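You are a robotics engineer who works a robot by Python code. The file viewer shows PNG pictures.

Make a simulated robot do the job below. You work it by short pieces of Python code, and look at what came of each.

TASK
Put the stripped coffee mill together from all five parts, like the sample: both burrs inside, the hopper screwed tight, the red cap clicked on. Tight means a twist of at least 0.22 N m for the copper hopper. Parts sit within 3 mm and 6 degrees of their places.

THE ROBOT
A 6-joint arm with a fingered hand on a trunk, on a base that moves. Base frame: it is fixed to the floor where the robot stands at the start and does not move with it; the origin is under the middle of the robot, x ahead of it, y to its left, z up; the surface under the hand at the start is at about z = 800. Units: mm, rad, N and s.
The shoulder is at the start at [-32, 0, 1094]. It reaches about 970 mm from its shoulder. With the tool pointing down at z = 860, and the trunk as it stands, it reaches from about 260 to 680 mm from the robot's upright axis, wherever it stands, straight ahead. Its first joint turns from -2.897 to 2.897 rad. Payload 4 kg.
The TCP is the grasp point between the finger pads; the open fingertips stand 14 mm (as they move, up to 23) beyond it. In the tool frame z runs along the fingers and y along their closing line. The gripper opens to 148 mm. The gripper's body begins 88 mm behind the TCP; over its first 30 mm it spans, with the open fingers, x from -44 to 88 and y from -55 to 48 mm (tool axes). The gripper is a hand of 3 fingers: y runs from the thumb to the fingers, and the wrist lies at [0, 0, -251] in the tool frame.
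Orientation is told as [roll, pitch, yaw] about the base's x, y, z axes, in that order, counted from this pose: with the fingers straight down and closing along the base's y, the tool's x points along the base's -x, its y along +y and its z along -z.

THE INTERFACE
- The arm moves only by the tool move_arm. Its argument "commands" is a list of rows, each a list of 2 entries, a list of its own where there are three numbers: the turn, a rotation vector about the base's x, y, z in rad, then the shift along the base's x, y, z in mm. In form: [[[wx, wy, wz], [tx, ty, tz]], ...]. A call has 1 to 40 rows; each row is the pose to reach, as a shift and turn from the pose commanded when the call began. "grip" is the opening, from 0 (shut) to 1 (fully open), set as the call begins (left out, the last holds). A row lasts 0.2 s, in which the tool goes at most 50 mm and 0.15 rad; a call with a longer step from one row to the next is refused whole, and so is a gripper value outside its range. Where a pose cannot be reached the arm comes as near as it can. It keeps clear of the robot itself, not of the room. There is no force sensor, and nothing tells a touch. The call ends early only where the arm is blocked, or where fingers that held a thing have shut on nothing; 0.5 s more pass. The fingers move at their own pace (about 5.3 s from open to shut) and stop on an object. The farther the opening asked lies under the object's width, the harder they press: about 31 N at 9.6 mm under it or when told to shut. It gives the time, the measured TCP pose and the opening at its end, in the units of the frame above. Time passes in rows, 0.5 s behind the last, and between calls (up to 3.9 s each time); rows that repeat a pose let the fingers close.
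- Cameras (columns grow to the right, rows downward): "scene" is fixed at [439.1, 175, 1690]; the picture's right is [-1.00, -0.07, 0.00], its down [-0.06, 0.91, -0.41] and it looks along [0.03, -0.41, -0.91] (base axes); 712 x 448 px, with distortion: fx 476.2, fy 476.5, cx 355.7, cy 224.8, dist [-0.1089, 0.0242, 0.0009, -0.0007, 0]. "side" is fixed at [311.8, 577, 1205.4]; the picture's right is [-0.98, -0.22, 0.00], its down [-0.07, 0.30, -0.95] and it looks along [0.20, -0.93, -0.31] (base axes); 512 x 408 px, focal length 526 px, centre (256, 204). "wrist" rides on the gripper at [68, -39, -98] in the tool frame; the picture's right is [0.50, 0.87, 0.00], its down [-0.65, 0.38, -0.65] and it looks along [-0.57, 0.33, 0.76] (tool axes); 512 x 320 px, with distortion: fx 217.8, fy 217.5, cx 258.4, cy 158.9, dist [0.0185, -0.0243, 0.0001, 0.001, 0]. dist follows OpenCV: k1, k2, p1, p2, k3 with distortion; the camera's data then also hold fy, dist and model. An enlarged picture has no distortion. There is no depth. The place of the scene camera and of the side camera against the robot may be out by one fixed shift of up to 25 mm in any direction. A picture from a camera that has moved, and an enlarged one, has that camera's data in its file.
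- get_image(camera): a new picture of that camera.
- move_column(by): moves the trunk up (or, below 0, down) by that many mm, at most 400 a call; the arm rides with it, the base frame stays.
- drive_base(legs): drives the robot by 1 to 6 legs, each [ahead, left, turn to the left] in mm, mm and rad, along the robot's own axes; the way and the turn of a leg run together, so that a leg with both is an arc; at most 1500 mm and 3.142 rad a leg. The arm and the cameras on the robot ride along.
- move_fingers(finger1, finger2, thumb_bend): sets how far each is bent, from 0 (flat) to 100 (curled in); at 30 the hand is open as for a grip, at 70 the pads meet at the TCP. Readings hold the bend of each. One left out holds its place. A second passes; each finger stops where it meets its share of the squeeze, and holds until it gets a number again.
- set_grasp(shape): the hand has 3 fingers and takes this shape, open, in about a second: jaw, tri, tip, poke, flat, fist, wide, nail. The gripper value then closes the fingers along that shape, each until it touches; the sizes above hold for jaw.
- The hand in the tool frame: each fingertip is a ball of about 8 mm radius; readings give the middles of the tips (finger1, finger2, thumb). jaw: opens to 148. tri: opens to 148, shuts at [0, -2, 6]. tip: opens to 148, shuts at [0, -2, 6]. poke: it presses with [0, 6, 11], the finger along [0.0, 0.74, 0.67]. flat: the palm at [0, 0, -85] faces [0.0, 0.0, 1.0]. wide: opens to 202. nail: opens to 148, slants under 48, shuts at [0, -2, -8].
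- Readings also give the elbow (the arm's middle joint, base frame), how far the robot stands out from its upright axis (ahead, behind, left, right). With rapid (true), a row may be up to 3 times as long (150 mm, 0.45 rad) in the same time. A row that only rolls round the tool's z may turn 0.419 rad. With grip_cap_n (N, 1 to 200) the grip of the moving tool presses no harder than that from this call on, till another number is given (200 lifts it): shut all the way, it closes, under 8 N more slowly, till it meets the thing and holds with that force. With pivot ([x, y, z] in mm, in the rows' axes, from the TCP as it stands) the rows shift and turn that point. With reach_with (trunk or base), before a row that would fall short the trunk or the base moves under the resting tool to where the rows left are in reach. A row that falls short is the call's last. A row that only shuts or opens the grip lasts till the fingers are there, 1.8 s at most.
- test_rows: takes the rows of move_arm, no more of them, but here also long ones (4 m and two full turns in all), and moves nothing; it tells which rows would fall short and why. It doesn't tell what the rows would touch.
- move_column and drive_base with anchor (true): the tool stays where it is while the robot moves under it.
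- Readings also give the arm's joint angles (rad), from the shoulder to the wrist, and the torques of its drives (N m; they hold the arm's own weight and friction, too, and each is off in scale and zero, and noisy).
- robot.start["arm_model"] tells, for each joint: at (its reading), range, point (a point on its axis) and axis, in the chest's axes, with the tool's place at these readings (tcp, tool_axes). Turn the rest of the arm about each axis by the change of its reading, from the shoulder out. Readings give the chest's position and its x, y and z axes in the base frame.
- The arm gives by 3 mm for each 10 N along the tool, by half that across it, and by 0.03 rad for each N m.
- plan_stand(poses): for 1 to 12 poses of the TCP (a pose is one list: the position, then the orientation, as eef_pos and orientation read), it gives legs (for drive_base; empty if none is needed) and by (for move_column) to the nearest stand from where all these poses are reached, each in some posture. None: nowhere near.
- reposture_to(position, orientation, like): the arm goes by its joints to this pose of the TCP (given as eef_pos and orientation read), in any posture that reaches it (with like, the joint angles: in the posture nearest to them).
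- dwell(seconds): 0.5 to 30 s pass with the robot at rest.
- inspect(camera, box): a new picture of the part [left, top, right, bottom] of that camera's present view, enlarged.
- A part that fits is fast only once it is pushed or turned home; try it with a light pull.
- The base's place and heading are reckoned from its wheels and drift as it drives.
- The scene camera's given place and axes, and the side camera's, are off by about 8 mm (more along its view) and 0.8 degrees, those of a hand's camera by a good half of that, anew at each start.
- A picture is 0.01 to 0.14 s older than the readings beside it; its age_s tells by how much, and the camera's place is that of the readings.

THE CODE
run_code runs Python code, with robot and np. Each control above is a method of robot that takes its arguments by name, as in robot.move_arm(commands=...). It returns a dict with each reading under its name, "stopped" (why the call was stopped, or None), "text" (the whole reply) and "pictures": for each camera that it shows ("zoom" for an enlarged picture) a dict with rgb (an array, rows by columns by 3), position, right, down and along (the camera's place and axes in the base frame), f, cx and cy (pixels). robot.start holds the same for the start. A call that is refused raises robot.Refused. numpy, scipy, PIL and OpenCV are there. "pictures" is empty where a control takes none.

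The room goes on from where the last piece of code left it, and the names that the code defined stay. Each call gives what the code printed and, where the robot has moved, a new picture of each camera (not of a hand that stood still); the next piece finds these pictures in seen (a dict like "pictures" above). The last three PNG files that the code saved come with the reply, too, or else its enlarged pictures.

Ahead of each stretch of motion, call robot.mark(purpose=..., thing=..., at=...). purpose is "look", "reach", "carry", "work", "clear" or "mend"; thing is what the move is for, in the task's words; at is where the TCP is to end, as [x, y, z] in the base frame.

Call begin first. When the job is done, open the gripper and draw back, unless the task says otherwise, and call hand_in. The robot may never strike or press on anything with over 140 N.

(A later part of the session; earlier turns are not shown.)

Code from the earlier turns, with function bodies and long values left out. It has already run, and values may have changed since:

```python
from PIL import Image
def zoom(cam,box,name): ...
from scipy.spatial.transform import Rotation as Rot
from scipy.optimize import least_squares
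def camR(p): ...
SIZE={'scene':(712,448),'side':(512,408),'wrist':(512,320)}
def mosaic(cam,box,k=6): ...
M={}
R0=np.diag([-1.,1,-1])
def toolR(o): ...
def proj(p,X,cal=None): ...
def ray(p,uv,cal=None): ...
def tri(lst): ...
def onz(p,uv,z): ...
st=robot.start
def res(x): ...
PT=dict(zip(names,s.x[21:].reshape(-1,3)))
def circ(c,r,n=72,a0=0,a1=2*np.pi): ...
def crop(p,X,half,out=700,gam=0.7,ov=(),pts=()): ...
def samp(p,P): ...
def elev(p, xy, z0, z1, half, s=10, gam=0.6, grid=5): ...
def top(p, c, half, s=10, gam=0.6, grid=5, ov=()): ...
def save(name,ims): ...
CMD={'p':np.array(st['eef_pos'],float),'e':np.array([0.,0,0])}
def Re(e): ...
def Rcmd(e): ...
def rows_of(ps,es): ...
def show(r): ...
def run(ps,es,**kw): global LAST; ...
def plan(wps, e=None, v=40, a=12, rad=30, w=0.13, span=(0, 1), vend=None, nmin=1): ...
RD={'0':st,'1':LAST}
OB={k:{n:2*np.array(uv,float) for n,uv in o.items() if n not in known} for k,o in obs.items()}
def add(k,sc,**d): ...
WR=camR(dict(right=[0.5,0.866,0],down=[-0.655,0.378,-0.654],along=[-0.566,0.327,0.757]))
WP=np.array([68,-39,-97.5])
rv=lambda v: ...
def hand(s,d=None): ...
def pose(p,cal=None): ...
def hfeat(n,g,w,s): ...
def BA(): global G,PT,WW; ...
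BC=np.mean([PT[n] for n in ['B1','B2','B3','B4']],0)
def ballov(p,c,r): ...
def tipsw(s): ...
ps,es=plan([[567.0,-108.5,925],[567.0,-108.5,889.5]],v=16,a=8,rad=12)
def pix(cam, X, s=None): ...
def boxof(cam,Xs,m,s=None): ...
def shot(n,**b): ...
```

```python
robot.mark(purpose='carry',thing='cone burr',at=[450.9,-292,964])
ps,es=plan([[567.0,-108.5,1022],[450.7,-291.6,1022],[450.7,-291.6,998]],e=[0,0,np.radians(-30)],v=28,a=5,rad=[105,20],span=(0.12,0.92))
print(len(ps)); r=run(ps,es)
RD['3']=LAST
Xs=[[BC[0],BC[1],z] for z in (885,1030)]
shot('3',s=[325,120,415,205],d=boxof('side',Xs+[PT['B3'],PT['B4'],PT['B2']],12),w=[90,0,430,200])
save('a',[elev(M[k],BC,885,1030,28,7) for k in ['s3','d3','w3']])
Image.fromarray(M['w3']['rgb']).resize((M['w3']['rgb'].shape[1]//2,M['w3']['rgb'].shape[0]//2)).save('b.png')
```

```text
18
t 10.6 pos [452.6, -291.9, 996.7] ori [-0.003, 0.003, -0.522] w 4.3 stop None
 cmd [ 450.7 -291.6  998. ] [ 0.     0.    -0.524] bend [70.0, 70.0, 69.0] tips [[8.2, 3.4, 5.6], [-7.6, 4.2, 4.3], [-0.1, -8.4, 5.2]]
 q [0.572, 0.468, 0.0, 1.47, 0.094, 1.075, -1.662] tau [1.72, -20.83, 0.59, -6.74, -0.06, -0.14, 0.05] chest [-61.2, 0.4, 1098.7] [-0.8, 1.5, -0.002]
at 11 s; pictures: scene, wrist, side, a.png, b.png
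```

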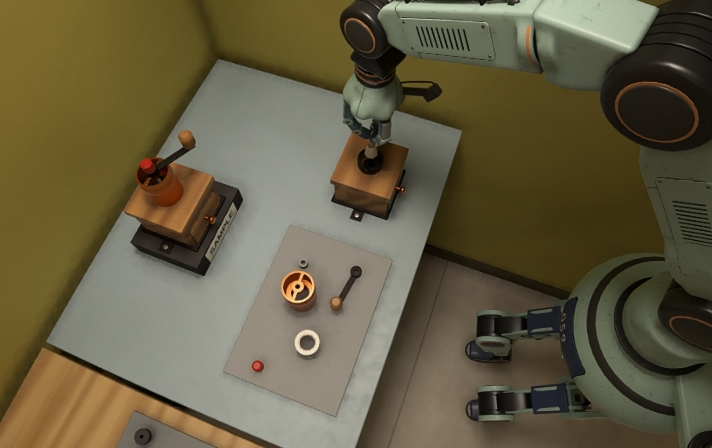

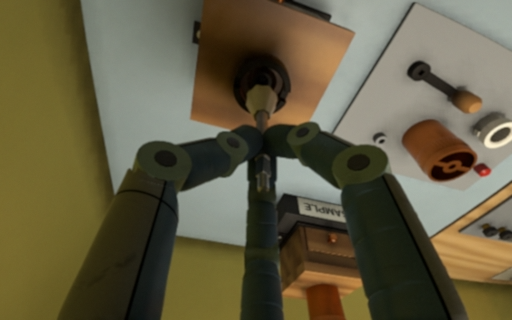

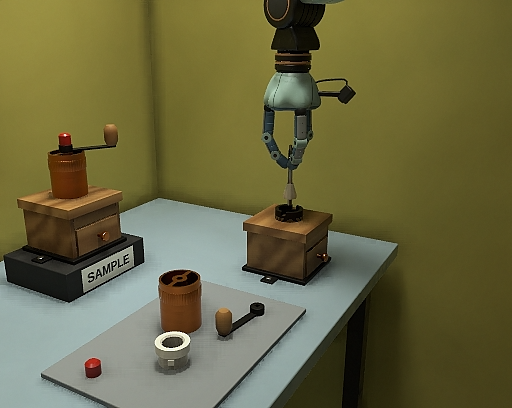

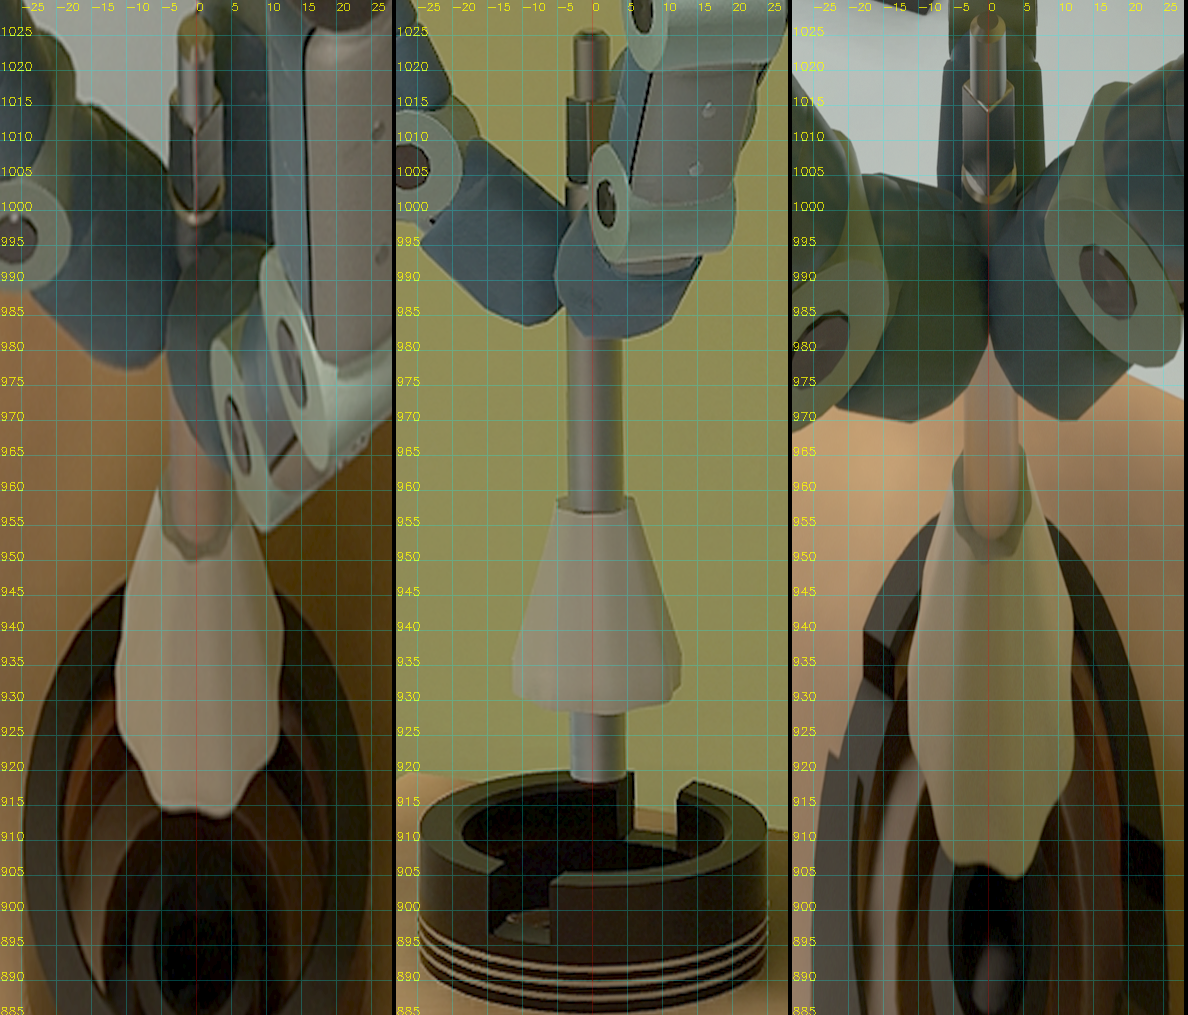

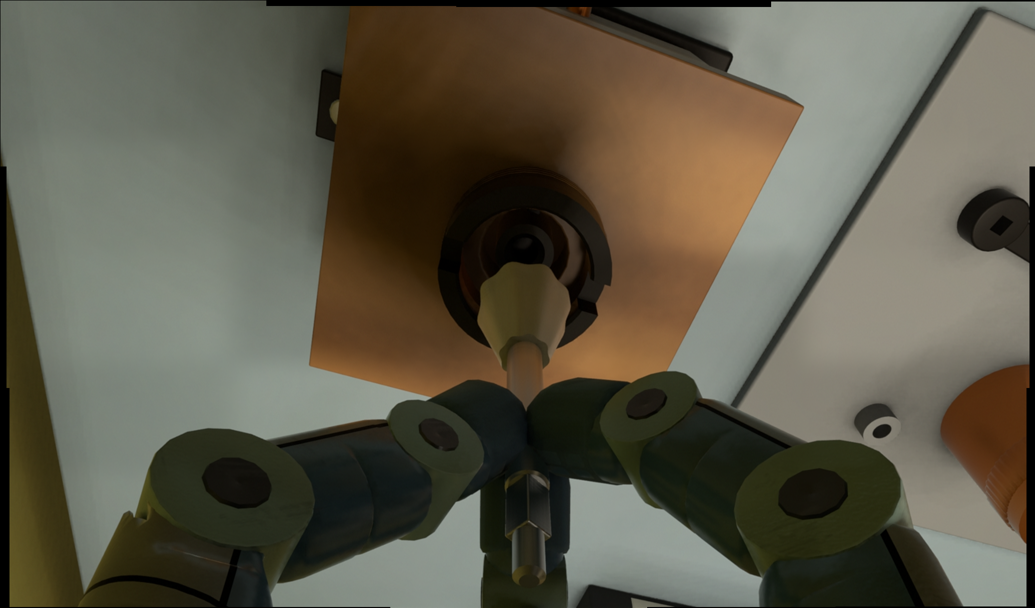

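```python
def from_wrist(p):
    Rt=camR(p).T@WR; return Rt,np.array(p['position'])-Rt@WP
for k in ['w0','w1','w2','w3']:
    Rt,t=from_wrist(M[k]); print(k,t,Rot.from_matrix(Rt@R0).as_euler('xyz'))
def shot(n,**b):
    RD[n]=dict(LAST)
    p=robot.get_image(camera='wrist')['pictures']['wrist']; Rt,t=from_wrist(p)
    RD[n].update(eef_pos=t,orientation=Rot.from_matrix(Rt@R0).as_euler('xyz')); print('rest pose',t,RD[n]['orientation'])
    for c,box in b.items():
        cam=dict(s='scene',d='side',w='wrist')[c]
        if isinstance(box,tuple): box=boxof(cam,box[0],box[1],n)
        k=c+n; M[k]=mosaic(cam,box); M[k]['st']=n
ps,es=plan([[451.4,-292.0,982],[451.4,-292.0,961]],v=7,a=3,rad=6)
print(len(ps)); r=run(ps,es)
Xs=[[BC[0],BC[1],z] for z in (885,1000)]
shot('4',s=(Xs,10),d=(Xs,6),w=[180,50,350,200])
save('a',[elev(M[k],BC,875,1000,28,7) for k in ['s4','d4','w4']])
```

```text
w0 [ 300.492 -257.651 1179.974] [-0.001 -0.002 -0.001]
w1 [ 567.522 -110.454  944.755] [-0.001  0.002  0.001]
w2 [ 567.431 -108.201  889.691] [ 0.001  0.001 -0.   ]
w3 [ 450.423 -292.286  998.006] [-0.005  0.002 -0.521]
8
t 12.3 pos [452.1, -292.5, 962.9] ori [-0.003, 0.003, -0.522] w 4.4 stop None
 cmd [ 451.4 -292.   961. ] [ 0.     0.    -0.524] bend [70.0, 70.0, 69.0] tips [[6.6, 4.0, 5.1], [-7.4, 3.8, 5.4], [-0.1, -8.4, 5.2]]
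 q [0.567, 0.51, 0.0, 1.506, 0.099, 0.997, -1.665] tau [1.39, -20.62, 0.59, -7.02, -0.11, -0.14, 0.13] chest [-61.2, 0.4, 1098.7] [-0.8, 1.5, -0.002]
rest pose [ 451.493 -292.609  961.522] [-0.001  0.    -0.522]
at 12 s; pictures: scene, wrist, side, a.png
```

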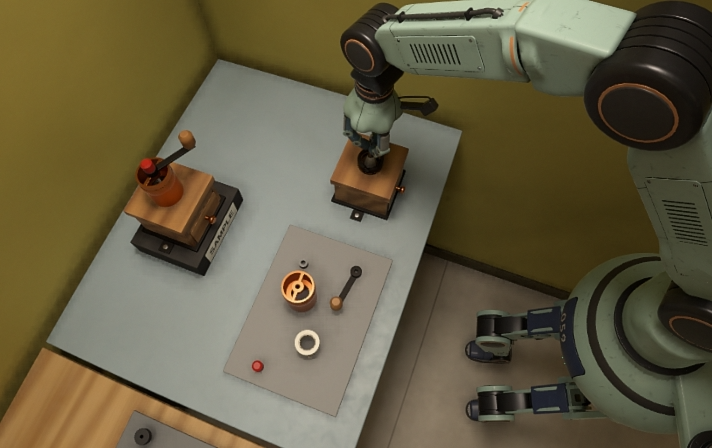

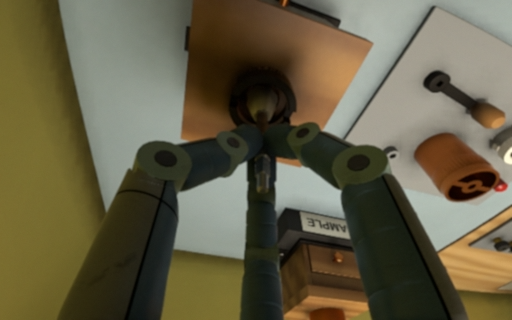

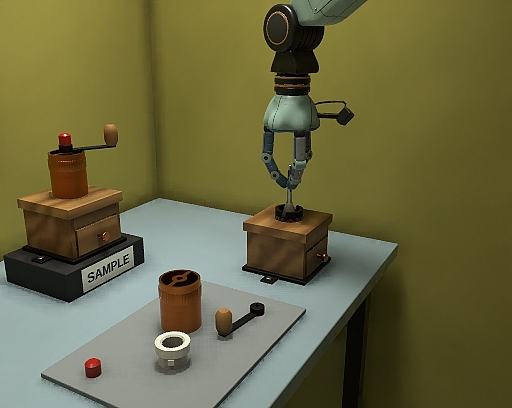

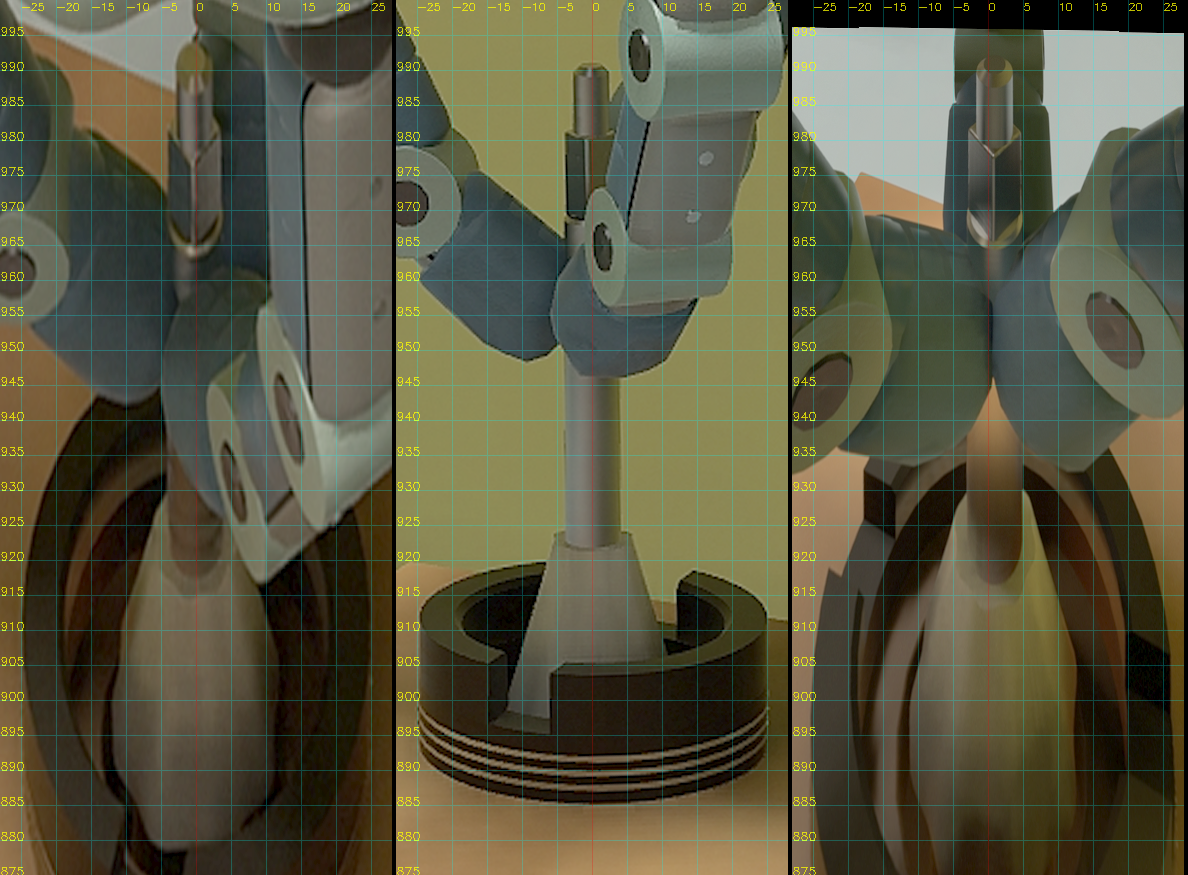

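```python
def boxov(c,az,r0,r1,w,z0,z1):
    a=np.radians(az); er=np.array([np.cos(a),np.sin(a),0]); et=np.array([-np.sin(a),np.cos(a),0]); c=np.array([c[0],c[1],0]); ez=np.array([0,0,1.])
    P=lambda r,t,z:c+r*er+t*et+z*ez
    L=[np.array([P(r1,-w/2,z0),P(r1,w/2,z0),P(r1,w/2,z1),P(r1,-w/2,z1),P(r1,-w/2,z0)])]
    return L+[np.array([P(r0,t,z1),P(r1,t,z1)]) for t in(-w/2,w/2)]
RC=PT['ring']
ov=[circ(RC,22),circ([RC[0],RC[1],807.6],18.5)]+boxov(RC,104.6,18,23.5,8,816.5,825.5)+boxov(RC,284.6,18,23.5,8,816.5,825.5)
save('a',[crop(M[k],RC-[0,0,14],33,480,0.8,ov=ov) for k in ['s0','d0','w0','w1']])
print(np.degrees([np.arctan2(*(PT[a]-PT[b])[1::-1]) for a,b in [('B4','B1'),('B3','B2'),('B4','B3'),('B1','B2')]]))
ov=[circ([BC[0],BC[1],911.7],25)]+boxov(BC,73.7,18.5,24.5,9.4,902.7,911.7)+boxov(BC,253.7,18.5,24.5,9.4,902.7,911.7)
save('b',[crop(M[k],BC+[0,0,12],33,480,0.5,ov=ov) for k in ['s0','d0','w0','w3']])
```

```text
[ 73.601  73.619 -16.1   -16.788]
at 12 s; pictures: a.png, b.png
```

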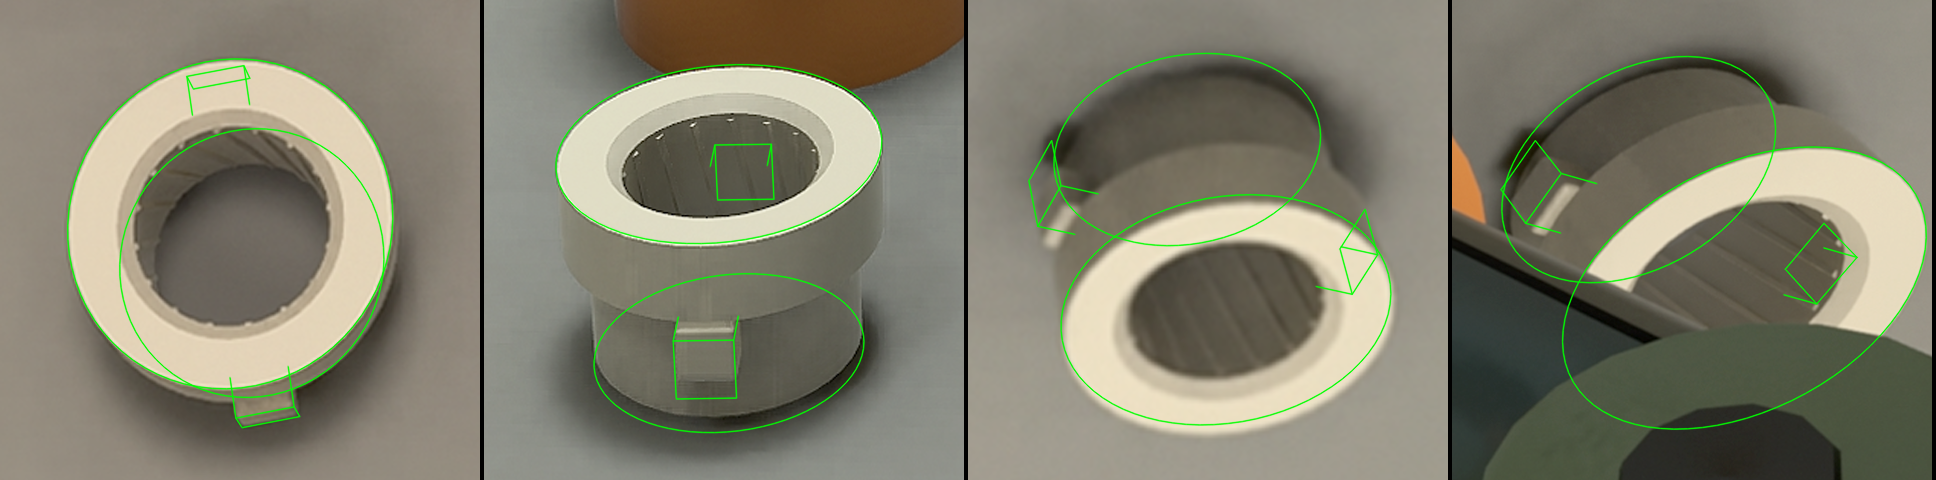

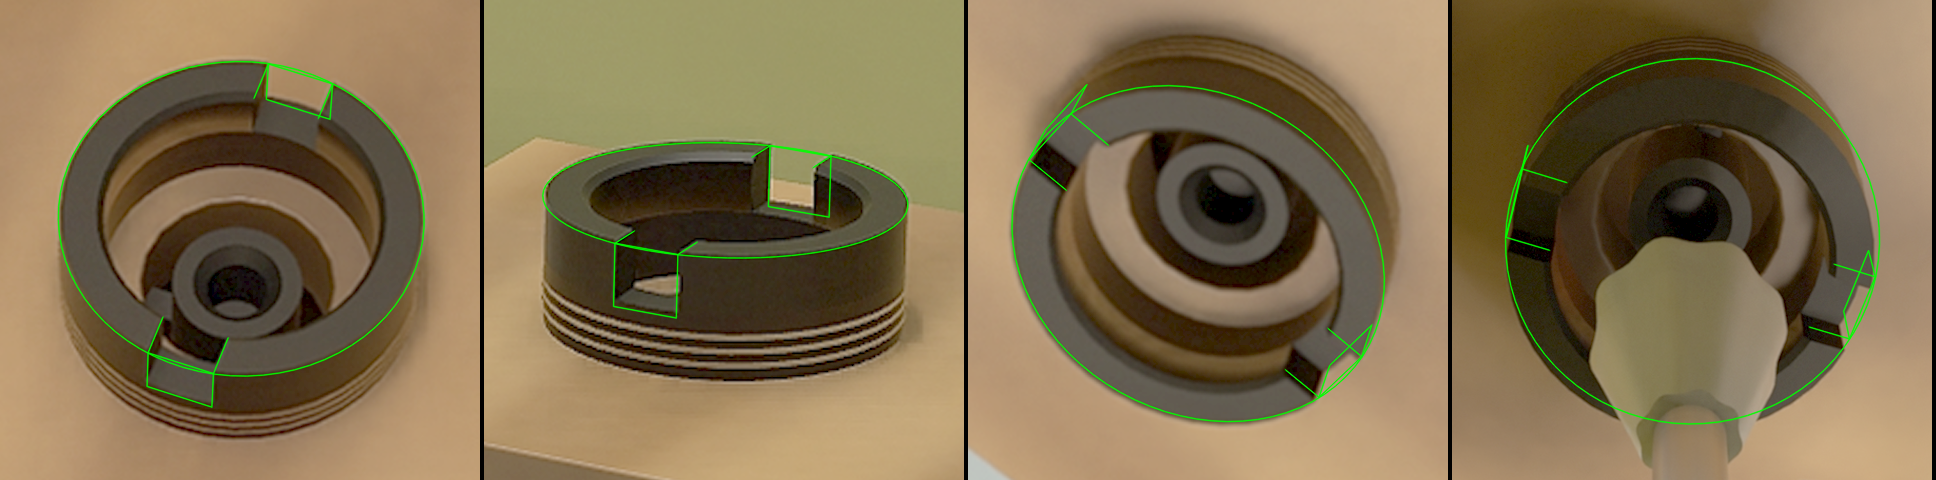

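```python
robot.mark(purpose='clear',thing='cone burr',at=[451.4,-292,1010])
r=run([CMD['p']],[CMD['e']],grip=0.14)
robot.mark(purpose='reach',thing='ring burr',at=[542,44.9,840])
ps,es=plan([[451.4,-292,1040],[541.9,45.0,985],[541.9,45.0,839.5]],e=[0,0,np.radians(50)],v=32,a=5,rad=[32,70],span=(0.1,0.8))
print(len(ps),robot.test_rows(commands=rows_of(ps,es))['text']); print(ps[:7],ps[-11:])
r=run(ps,es,grip=0.38)
Xs=[[RC[0],RC[1],z] for z in (810,860)]
shot('5',s=(Xs,25),d=(Xs,30),w=[150,50,380,200])
Rt,t=hand('5')
save('a',[crop(M[k],RC-[0,0,8],50,520,0.7,ov=[circ([t[0],t[1],839.4],22)]+[ballov(M[k],c,8) for c in tipsw('5')]) for k in ['s5','d5','w5']])
```

```text
t 13.2 pos [452.0, -292.5, 962.9] ori [-0.003, 0.003, -0.522] w 21.0 stop None
 cmd [ 451.4 -292.   961. ] [ 0.     0.    -0.524] bend [65.0, 65.0, 64.0] tips [[16.5, 8.5, 5.8], [-16.2, 9.2, 5.8], [0.0, -18.5, 6.2]]
 q [0.567, 0.51, 0.0, 1.506, 0.099, 0.995, -1.665] tau [1.79, -20.39, 0.61, -6.58, -0.07, -0.06, 0.09] chest [-61.3, 0.4, 1098.7] [-0.8, 1.5, -0.002]
24 every row is in reach
fingertips at the last pose, as now bent (base frame): [[525.0, 39.0, 834.0], [546.0, 63.0, 834.0], [556.0, 33.0, 834.0]]
[[ 451.4   -292.     963.457]
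 [ 451.4   -292.     970.828]
 [ 451.4   -292.     983.111]
 [ 451.4   -292.    1000.309]
 [ 451.96  -289.916 1022.186]
 [ 457.468 -269.404 1035.665]
 [ 465.481 -239.565 1031.442]] [[518.558 -41.921 999.186]
 [526.662 -11.744 993.78 ]
 [534.177  16.243 981.347]
 [539.559  36.281 957.805]
 [541.726  44.354 927.923]
 [541.9    45.    900.92 ]
 [541.9    45.    878.809]
 [541.9    45.    861.611]
 [541.9    45.    849.328]
 [541.9    45.    841.957]
 [541.9    45.    839.5  ]]
t 18.3 pos [541.4, 45.4, 841.0] ori [0.0, 0.001, 0.869] w 55.3 stop None
 cmd [541.9  45.  839.5] [0.    0.    0.873] bend [55.0, 55.0, 55.0] tips [[31.4, 18.2, 5.6], [-30.4, 18.1, 5.8], [-0.1, -35.7, 6.2]]
 q [-0.082, 0.693, 0.0, 1.518, -0.021, 0.773, -2.342] tau [-0.09, -23.07, 0.62, -5.51, -0.08, -0.14, 0.09] chest [-61.3, 0.4, 1098.7] [-0.8, 1.5, -0.002]
rest pose [541.08   46.64  840.191] [-0.003 -0.     0.87 ]
at 18 s; pictures: scene, wrist, side, a.png
```

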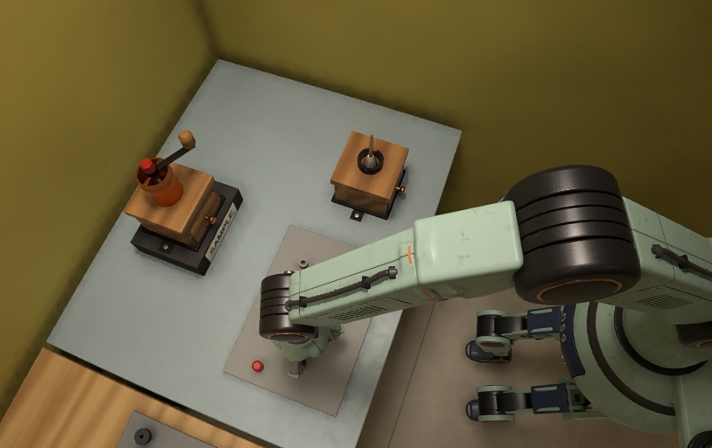

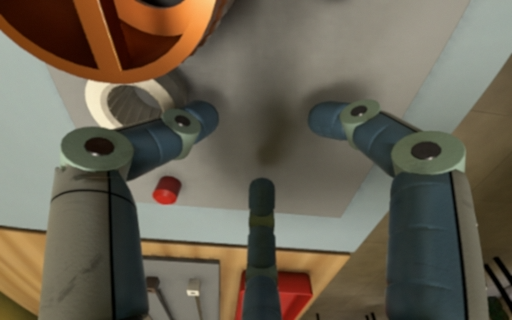

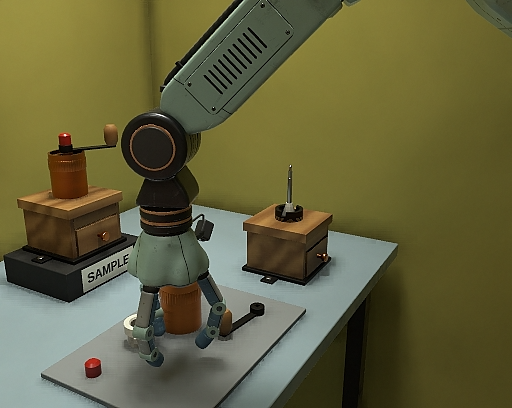

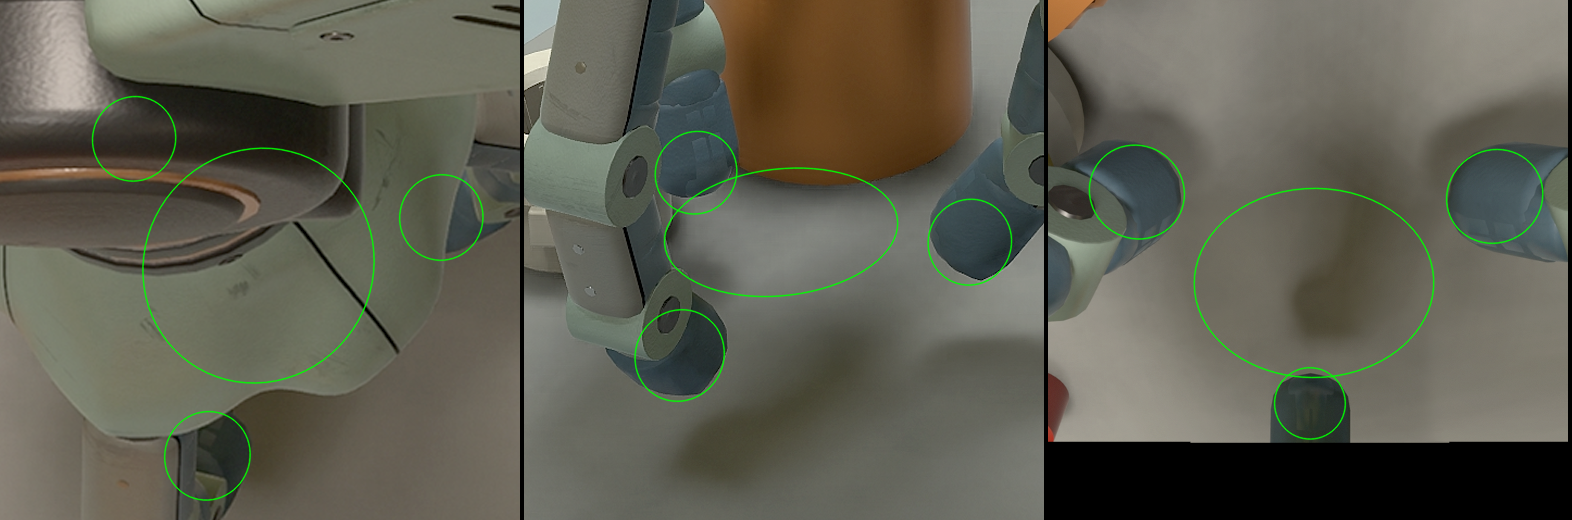

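```python
print(LAST['text'])
shot('5',s=[225,250,345,385],d=[75,270,240,385],w=[0,0,400,240])
for k,sc in [('s5',1),('d5',1),('w5',2)]:
    Image.fromarray(M[k]['rgb']).resize((M[k]['rgb'].shape[1]//sc,M[k]['rgb'].shape[0]//sc)).save(k+'.png')
```

```text
clock: 18.3
eef_pos: [541.4, 45.4, 841.0]
orientation: [0.0, 0.001, 0.869]
width: 55.3
shape: jaw
bend: [55.0, 55.0, 55.0]
fingertips: [[31.4, 18.2, 5.6], [-30.4, 18.1, 5.8], [-0.1, -35.7, 6.2]]
joint angles: [-0.082, 0.693, 0.0, 1.518, -0.021, 0.773, -2.342]
joint torques: [-0.09, -23.07, 0.62, -5.51, -0.08, -0.14, 0.09]
elbow: [272.3, 22.1, 1310.0]
joints allow a turn about the tool's z of: [5.236, -0.524]
trunk travel left (down, up): [-246.0, 71.0]
robot x, y, heading: [-0.8, 1.5, -0.002]
stands out: [604.0, 295.0, 358.0, 260.0]
chest position: [-61.3, 0.4, 1098.7]
chest axes: [[0.9876, 0.0, -0.1571], [0.0, 1.0, 0.0], [0.1571, 0.0, 0.9876]]
rest pose [541.08   46.64  840.191] [-0.003 -0.     0.87 ]
at 18 s; pictures: s5.png, d5.png, w5.png
```

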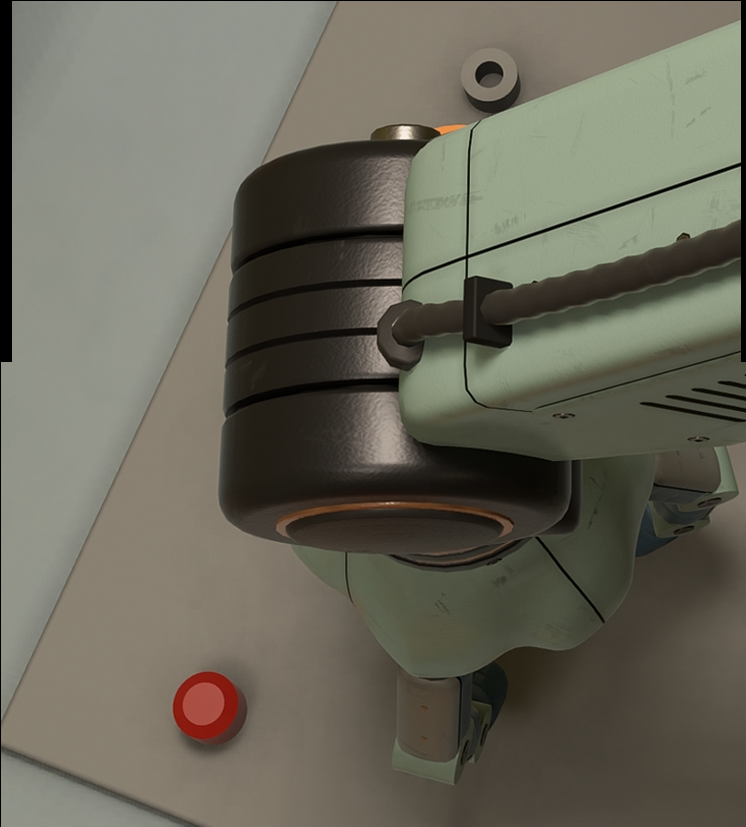

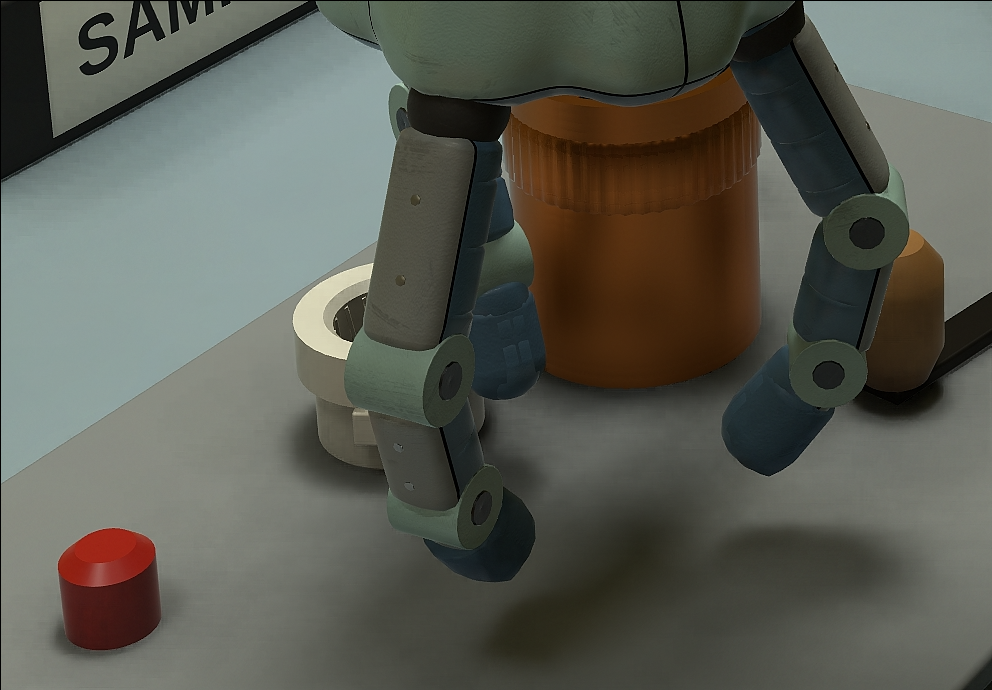

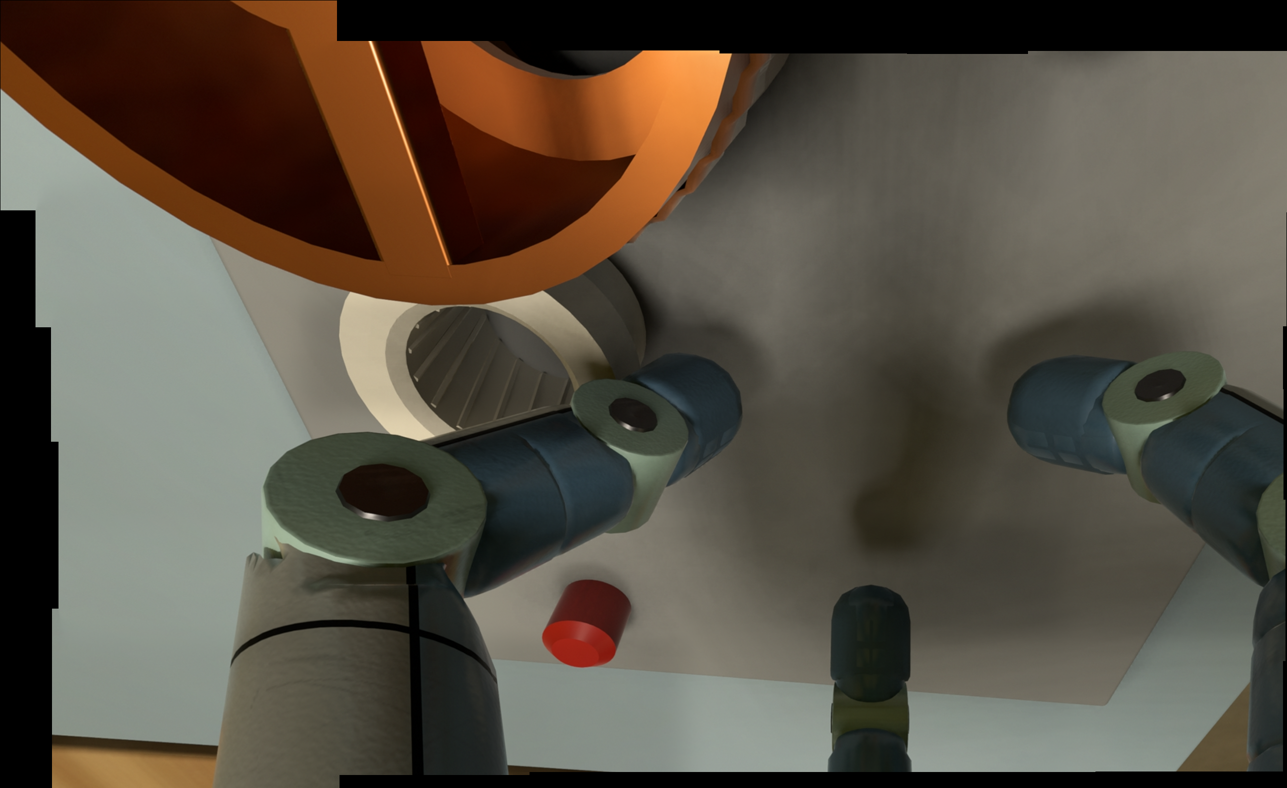

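```python
def fitc(lst,c0,r0,fixr=True,fixz=False):
    def res(x):
        z=c0[2] if fixz else x[2]; r=r0 if fixr else x[3]; out=[]
        for p,pts in lst:
            q=proj(p,circ([x[0],x[1],z],r,720)); R,C=pose(p); sc=np.linalg.norm(C-np.array(c0))/p['f']
            for uv in pts:
                i=np.argmin(np.linalg.norm(q[:-1]-uv,axis=1)); t=q[i+1]-q[i]; t/=np.linalg.norm(t); d=uv-q[i]; out.append((t[0]*d[1]-t[1]*d[0])*sc)
        return np.r_[out,1e-4*(x[2]-c0[2]),1e-4*(x[3]-r0)]
    s=least_squares(res,np.r_[c0,r0],loss='soft_l1',f_scale=0.2,diff_step=1e-5); return s.x,np.sqrt(np.mean(s.fun**2))
RD['5'].update(eef_pos=np.array([541.4,45.7,840.3]),orientation=[-0.001,0.0005,0.87])
wp=2*np.array([(347,295),(340,330),(348,375),(370,412),(393,434),(545,293),(580,322),(605,355),(613,375)],float)
dp=np.array([(372,264),(335,274),(305,293),(293,320),(303,343),(325,356),(346,360)],float)
for l in ([(M['w5'],wp),(M['d5'],dp)],): print(fitc(l,[600,15,839.4],22))
print(fitc([(M['w5'],wp)],[600,15,839.4],22,fixz=True),fitc([(M['d5'],dp)],[600,15,839.4],22,fixz=True))
RC2=fitc([(M['w5'],wp),(M['d5'],dp)],[600,15,839.4],22)[0][:3]
ov=[circ(RC2,22),circ([RC2[0],RC2[1],809.4],18.5),circ(PT['hop'],29),circ(PT['hop']-[0,0,73],29),circ(PT['cap']-[0,0,2.5],9.5)]+boxov(RC2,104.8,18,22.5,8,818.5,827)
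save('a',[crop(M[k],RC2-[0,0,8],70,750,0.7,ov=ov) for k in ['d5','w5']])
```

```text
(array([599.587,  12.076, 840.041,  22.   ]), np.float64(0.34332342684201506))
(array([600.063,  12.219, 839.4  ,  22.   ]), np.float64(0.3175856297558069)) (array([600.083,  10.985, 839.4  ,  22.   ]), np.float64(0.17057420177967167))
at 18 s; pictures: a.png
```

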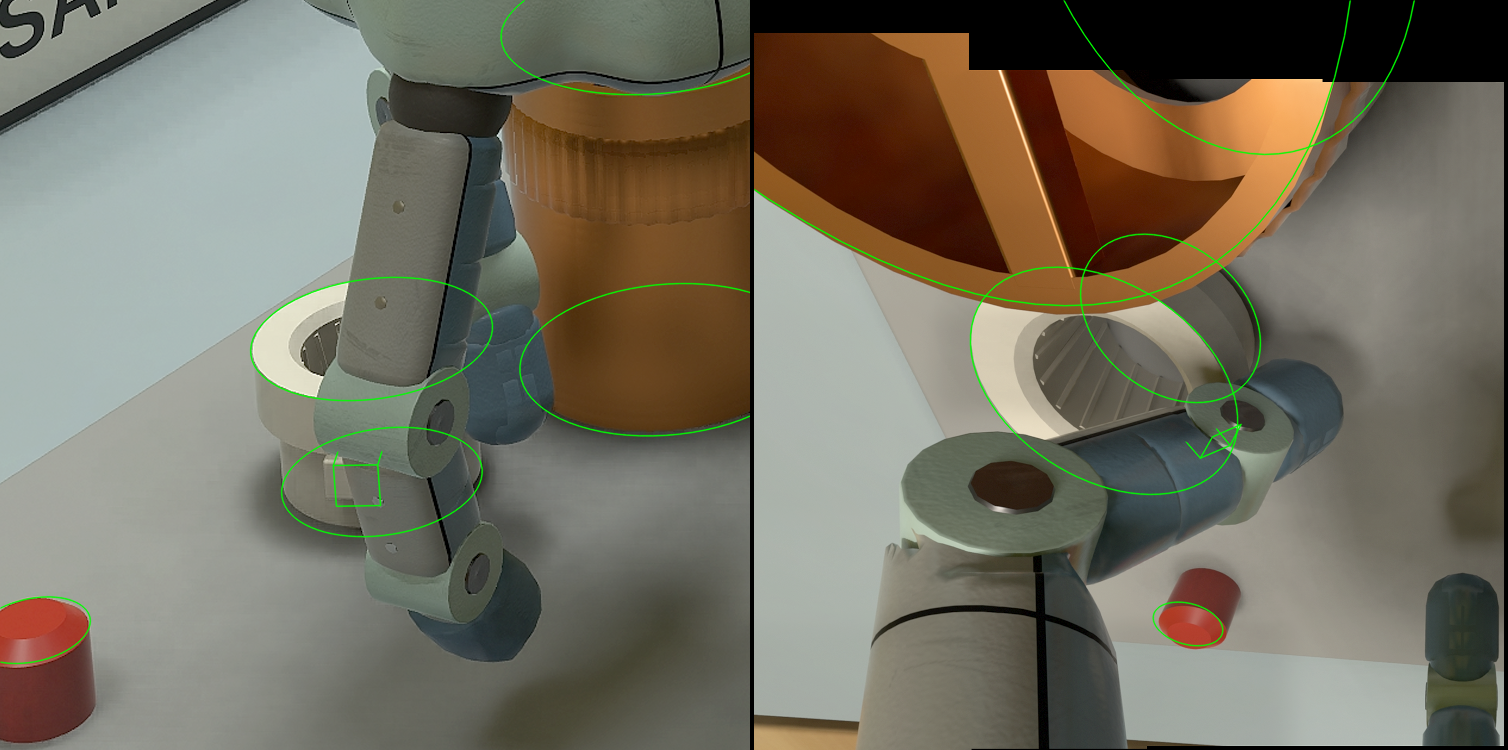

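```python
def fingerpts(p,yaw,w):
    rt=8+w/2; prof=np.array([[rt,-6],[rt+15.5,10],[42+0.3*w,43],[35,85]]); s=np.linspace(0,3,31)
    r=np.interp(s,range(4),prof[:,0]); z=np.interp(s,range(4),prof[:,1])
    return np.vstack([np.c_[p[0]+r*np.cos(a),p[1]+r*np.sin(a),p[2]+z] for a in yaw+np.radians([30,150,270])])
def clr(ps,es,w,c,rad):
    o=[]
    for p,e in zip(ps,es):
        F=fingerpts(p,e[2],w); o.append((np.hypot(np.maximum(np.hypot(F[:,0]-c[0],F[:,1]-c[1])-rad,0),np.maximum(F[:,2]-c[2],0))-9.5).min())
    return np.round(o,1)
RC2=np.array([599.7,11.6,840])
ps,es=plan([[541.9,45,872],[599.7,11.6,872],[599.7,11.6,861]],e=[0,0,np.radians(27)],v=16,a=5,rad=[14,10],span=(0.35,0.95))
c1,c2=clr(ps,es,56,PT['hop'],30),clr(ps,es,56,RC2,22); print(c1,c2)
assert c1.min()>6 and c2[2:].min()>2
robot.mark(purpose='mend',thing='ring burr',at=[599.7,11.6,840])
r=run(ps,es)
Xs=[[RC2[0],RC2[1],z] for z in (810,870)]
shot('6',d=(Xs,30),w=[150,30,380,200])
Rt,t=hand('6')
ov=[circ(RC2,22),circ([RC2[0],RC2[1],810],18.5)]+boxov(RC2,100,18,22.5,8,819,827.5)+boxov(RC2,280,18,22.5,8,819,827.5)
save('a',[crop(M[k],RC2-[0,0,4],45,750,0.7,ov=ov+[ballov(M[k],c,8) for c in tipsw('6')]) for k in ['d6','w6']])
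```

```text
[16.6 17.  17.7 17.5 14.3 12.8 14.  17.  17.6 17.5] [-4.8 -0.4  7.6 15.8 16.5 16.5 16.7 16.8 12.7 11. ]
t 20.8 pos [599.4, 11.8, 861.4] ori [0.001, 0.004, 0.473] w 55.3 stop None
 cmd [599.7  11.6 861. ] [0.    0.    0.471] bend [55.0, 55.0, 55.0] tips [[31.4, 18.2, 5.6], [-30.4, 18.1, 5.8], [-0.1, -35.7, 6.2]]
 q [-0.021, 0.796, 0.0, 1.229, -0.003, 0.963, -2.021] tau [0.3, -24.96, 0.74, -6.43, -0.07, -0.13, 0.03] chest [-61.3, 0.4, 1098.7] [-0.8, 1.5, -0.002]
rest pose [599.663  12.676 861.497] [0.001 0.002 0.473]
at 21 s; pictures: scene, wrist, side, a.png
```

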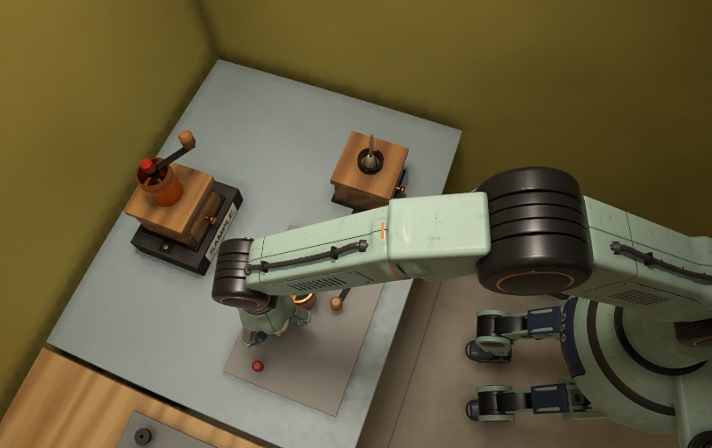

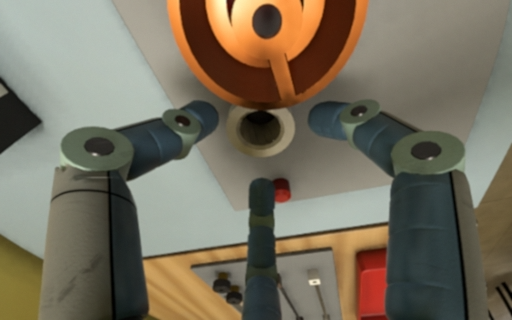

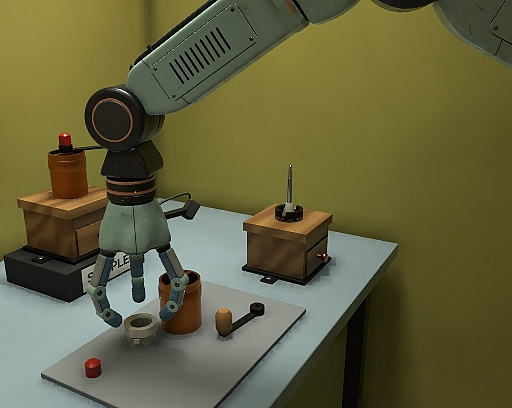

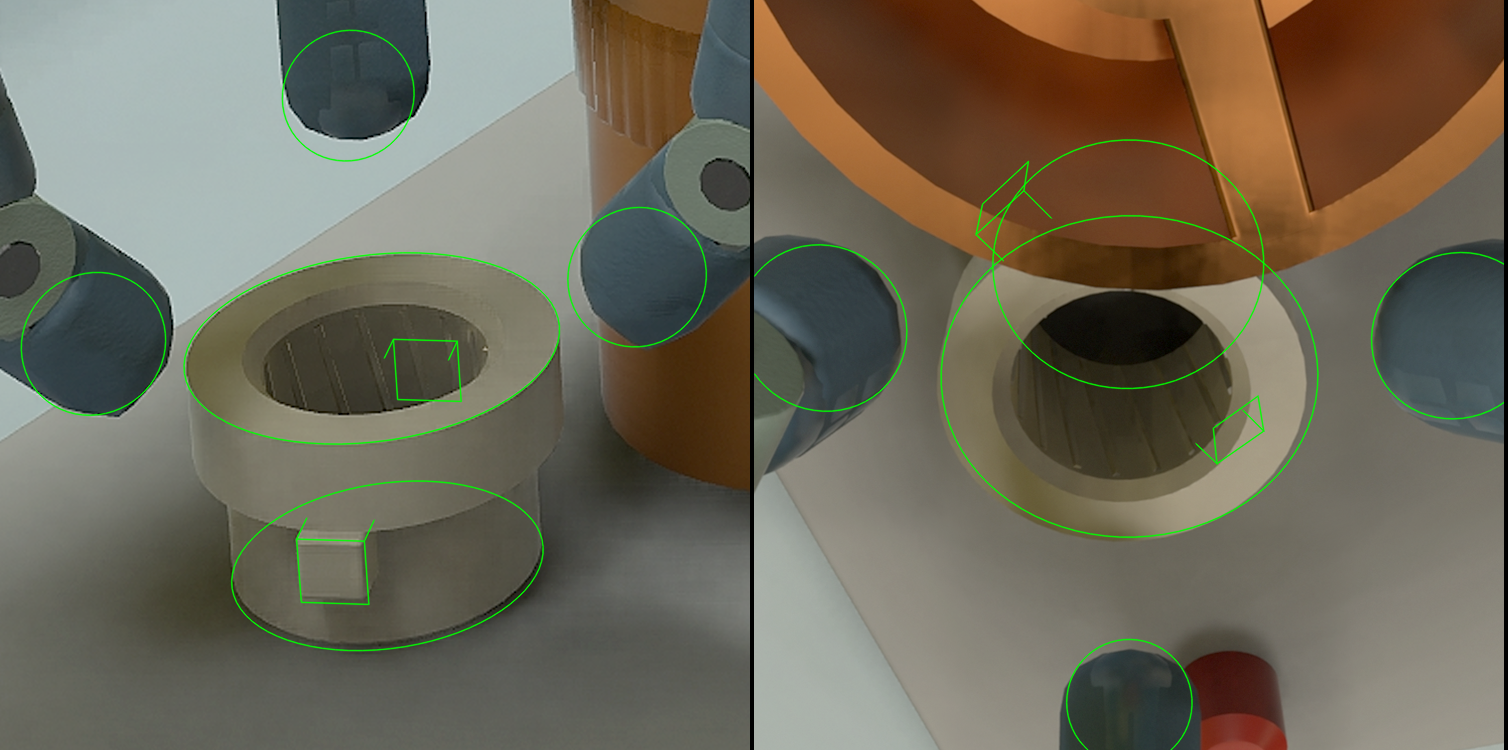

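```python
robot.mark(purpose='reach',thing='ring burr',at=[600,11.6,840.5])
ps,es=plan([[600.4,11.6,840.2]],v=10,a=6)
r=run(ps,es,grip=0.35)
r=run([CMD['p']],[CMD['e']],grip=0.0,grip_cap_n=20)
shot('7',d=(Xs,25),w=[180,70,350,200])
save('a',[crop(M[k],RC2-[0,0,4],45,650,0.7,ov=ov) for k in ['d7','w7']])
```

```text
t 22.0 pos [600.2, 11.4, 843.0] ori [0.001, 0.002, 0.473] w 52.2 stop None
 cmd [600.4  11.6 840.2] [0.    0.    0.471] bend [56.0, 56.0, 56.0] tips [[29.1, 17.3, 5.8], [-28.3, 17.0, 6.2], [-0.3, -33.5, 5.8]]
 q [-0.019, 0.827, 0.0, 1.225, -0.003, 0.934, -2.023] tau [-0.14, -24.93, 0.6, -6.08, -0.1, -0.16, 0.12] chest [-61.3, 0.4, 1098.7] [-0.8, 1.5, -0.002]
t 23.3 pos [600.1, 11.5, 842.8] ori [0.001, 0.004, 0.473] w 40.0 stop None
 cmd [600.4  11.6 840.2] [0.    0.    0.471] bend [61.0, 60.0, 59.0] tips [[22.5, 13.0, 5.4], [-23.0, 13.6, 5.4], [-0.1, -27.2, 4.6]]
 q [-0.019, 0.827, 0.0, 1.225, -0.003, 0.934, -2.023] tau [0.08, -24.78, 0.75, -6.54, -0.06, -0.07, 0.07] chest [-61.3, 0.4, 1098.7] [-0.8, 1.5, -0.002]
rest pose [601.023  12.047 841.26 ] [0.001 0.003 0.472]
at 23 s; pictures: scene, wrist, side, a.png
```

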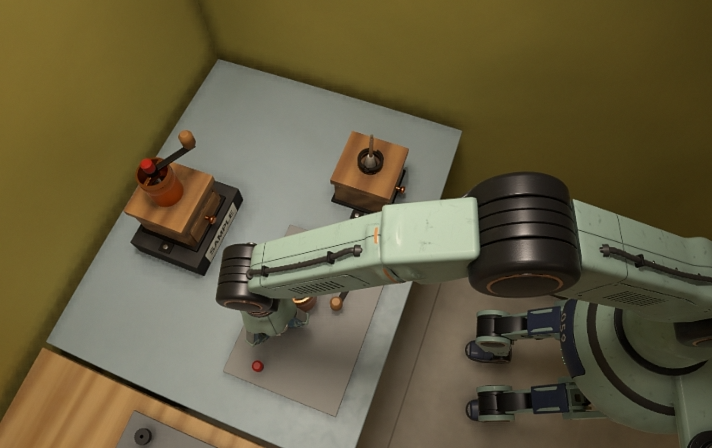

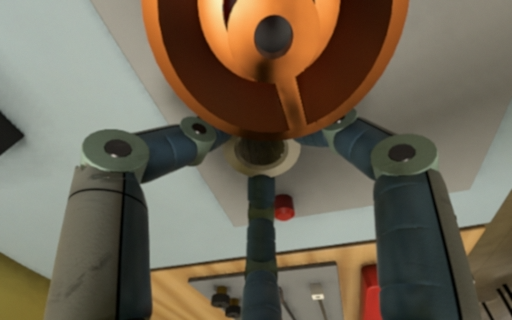

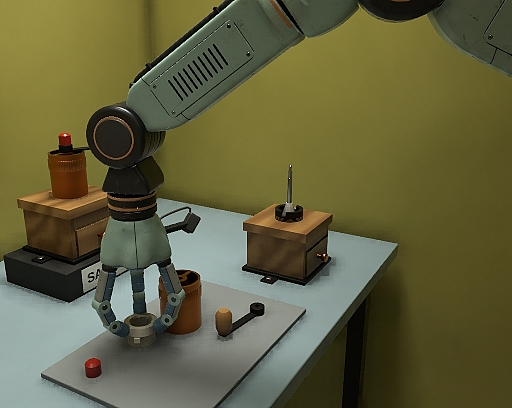

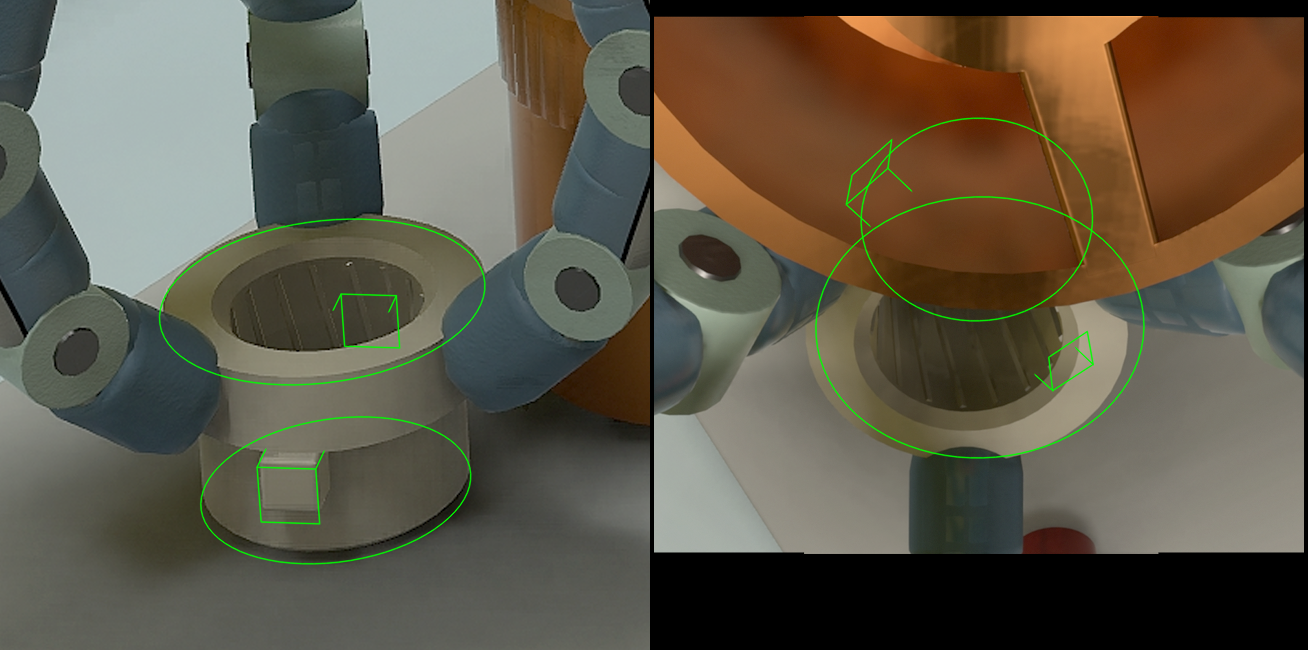

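```python
robot.mark(purpose='carry',thing='ring burr',at=[450.9,-292,925])
ps,es=plan([[600.4,11.6,1020],[450.7,-291.7,1068],[450.7,-291.7,948]],e=[0,0,np.radians(0.2)],v=30,a=4,rad=[100,36],span=(0.15,0.8))
print(len(ps)); print(ps[-10:]); r=run(ps,es)
Xs=[[BC[0],BC[1],z] for z in (890,995)]
shot('8',s=(Xs,16),d=(Xs,10),w=[160,20,390,200])
save('a',[elev(M[k],BC,880,975,34,8) for k in ['s8','d8','w8']])
save('b',[crop(M[k],BC+[0,0,35],40,560,0.6) for k in ['s8','d8','w8']])
```

```text
28
[[ 471.092 -250.385 1061.461]
 [ 458.267 -276.368 1062.153]
 [ 451.008 -291.076 1041.084]
 [ 450.7   -291.7   1016.415]
 [ 450.7   -291.7    995.511]
 [ 450.7   -291.7    978.407]
 [ 450.7   -291.7    965.104]
 [ 450.7   -291.7    955.602]
 [ 450.7   -291.7    949.903]
 [ 450.7   -291.7    948.   ]]
t 29.2 pos [450.6, -290.7, 948.1] ori [0.0, 0.0, 0.005] w 39.9 stop None
 cmd [ 450.7 -291.7  948. ] [0.    0.    0.003] bend [61.0, 60.0, 59.0] tips [[22.5, 13.0, 5.4], [-23.0, 13.6, 5.4], [-0.1, -27.2, 4.6]]
 q [0.565, 0.524, 0.0, 1.525, 0.103, 0.96, -2.194] tau [1.65, -21.11, 0.64, -6.35, -0.08, -0.15, 0.1] chest [-61.2, 0.4, 1098.7] [-0.8, 1.5, -0.002]
rest pose [ 452.15  -292.024  948.895] [-0.002 -0.001  0.003]
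at 29 s; pictures: scene, wrist, side, a.png, b.png
```

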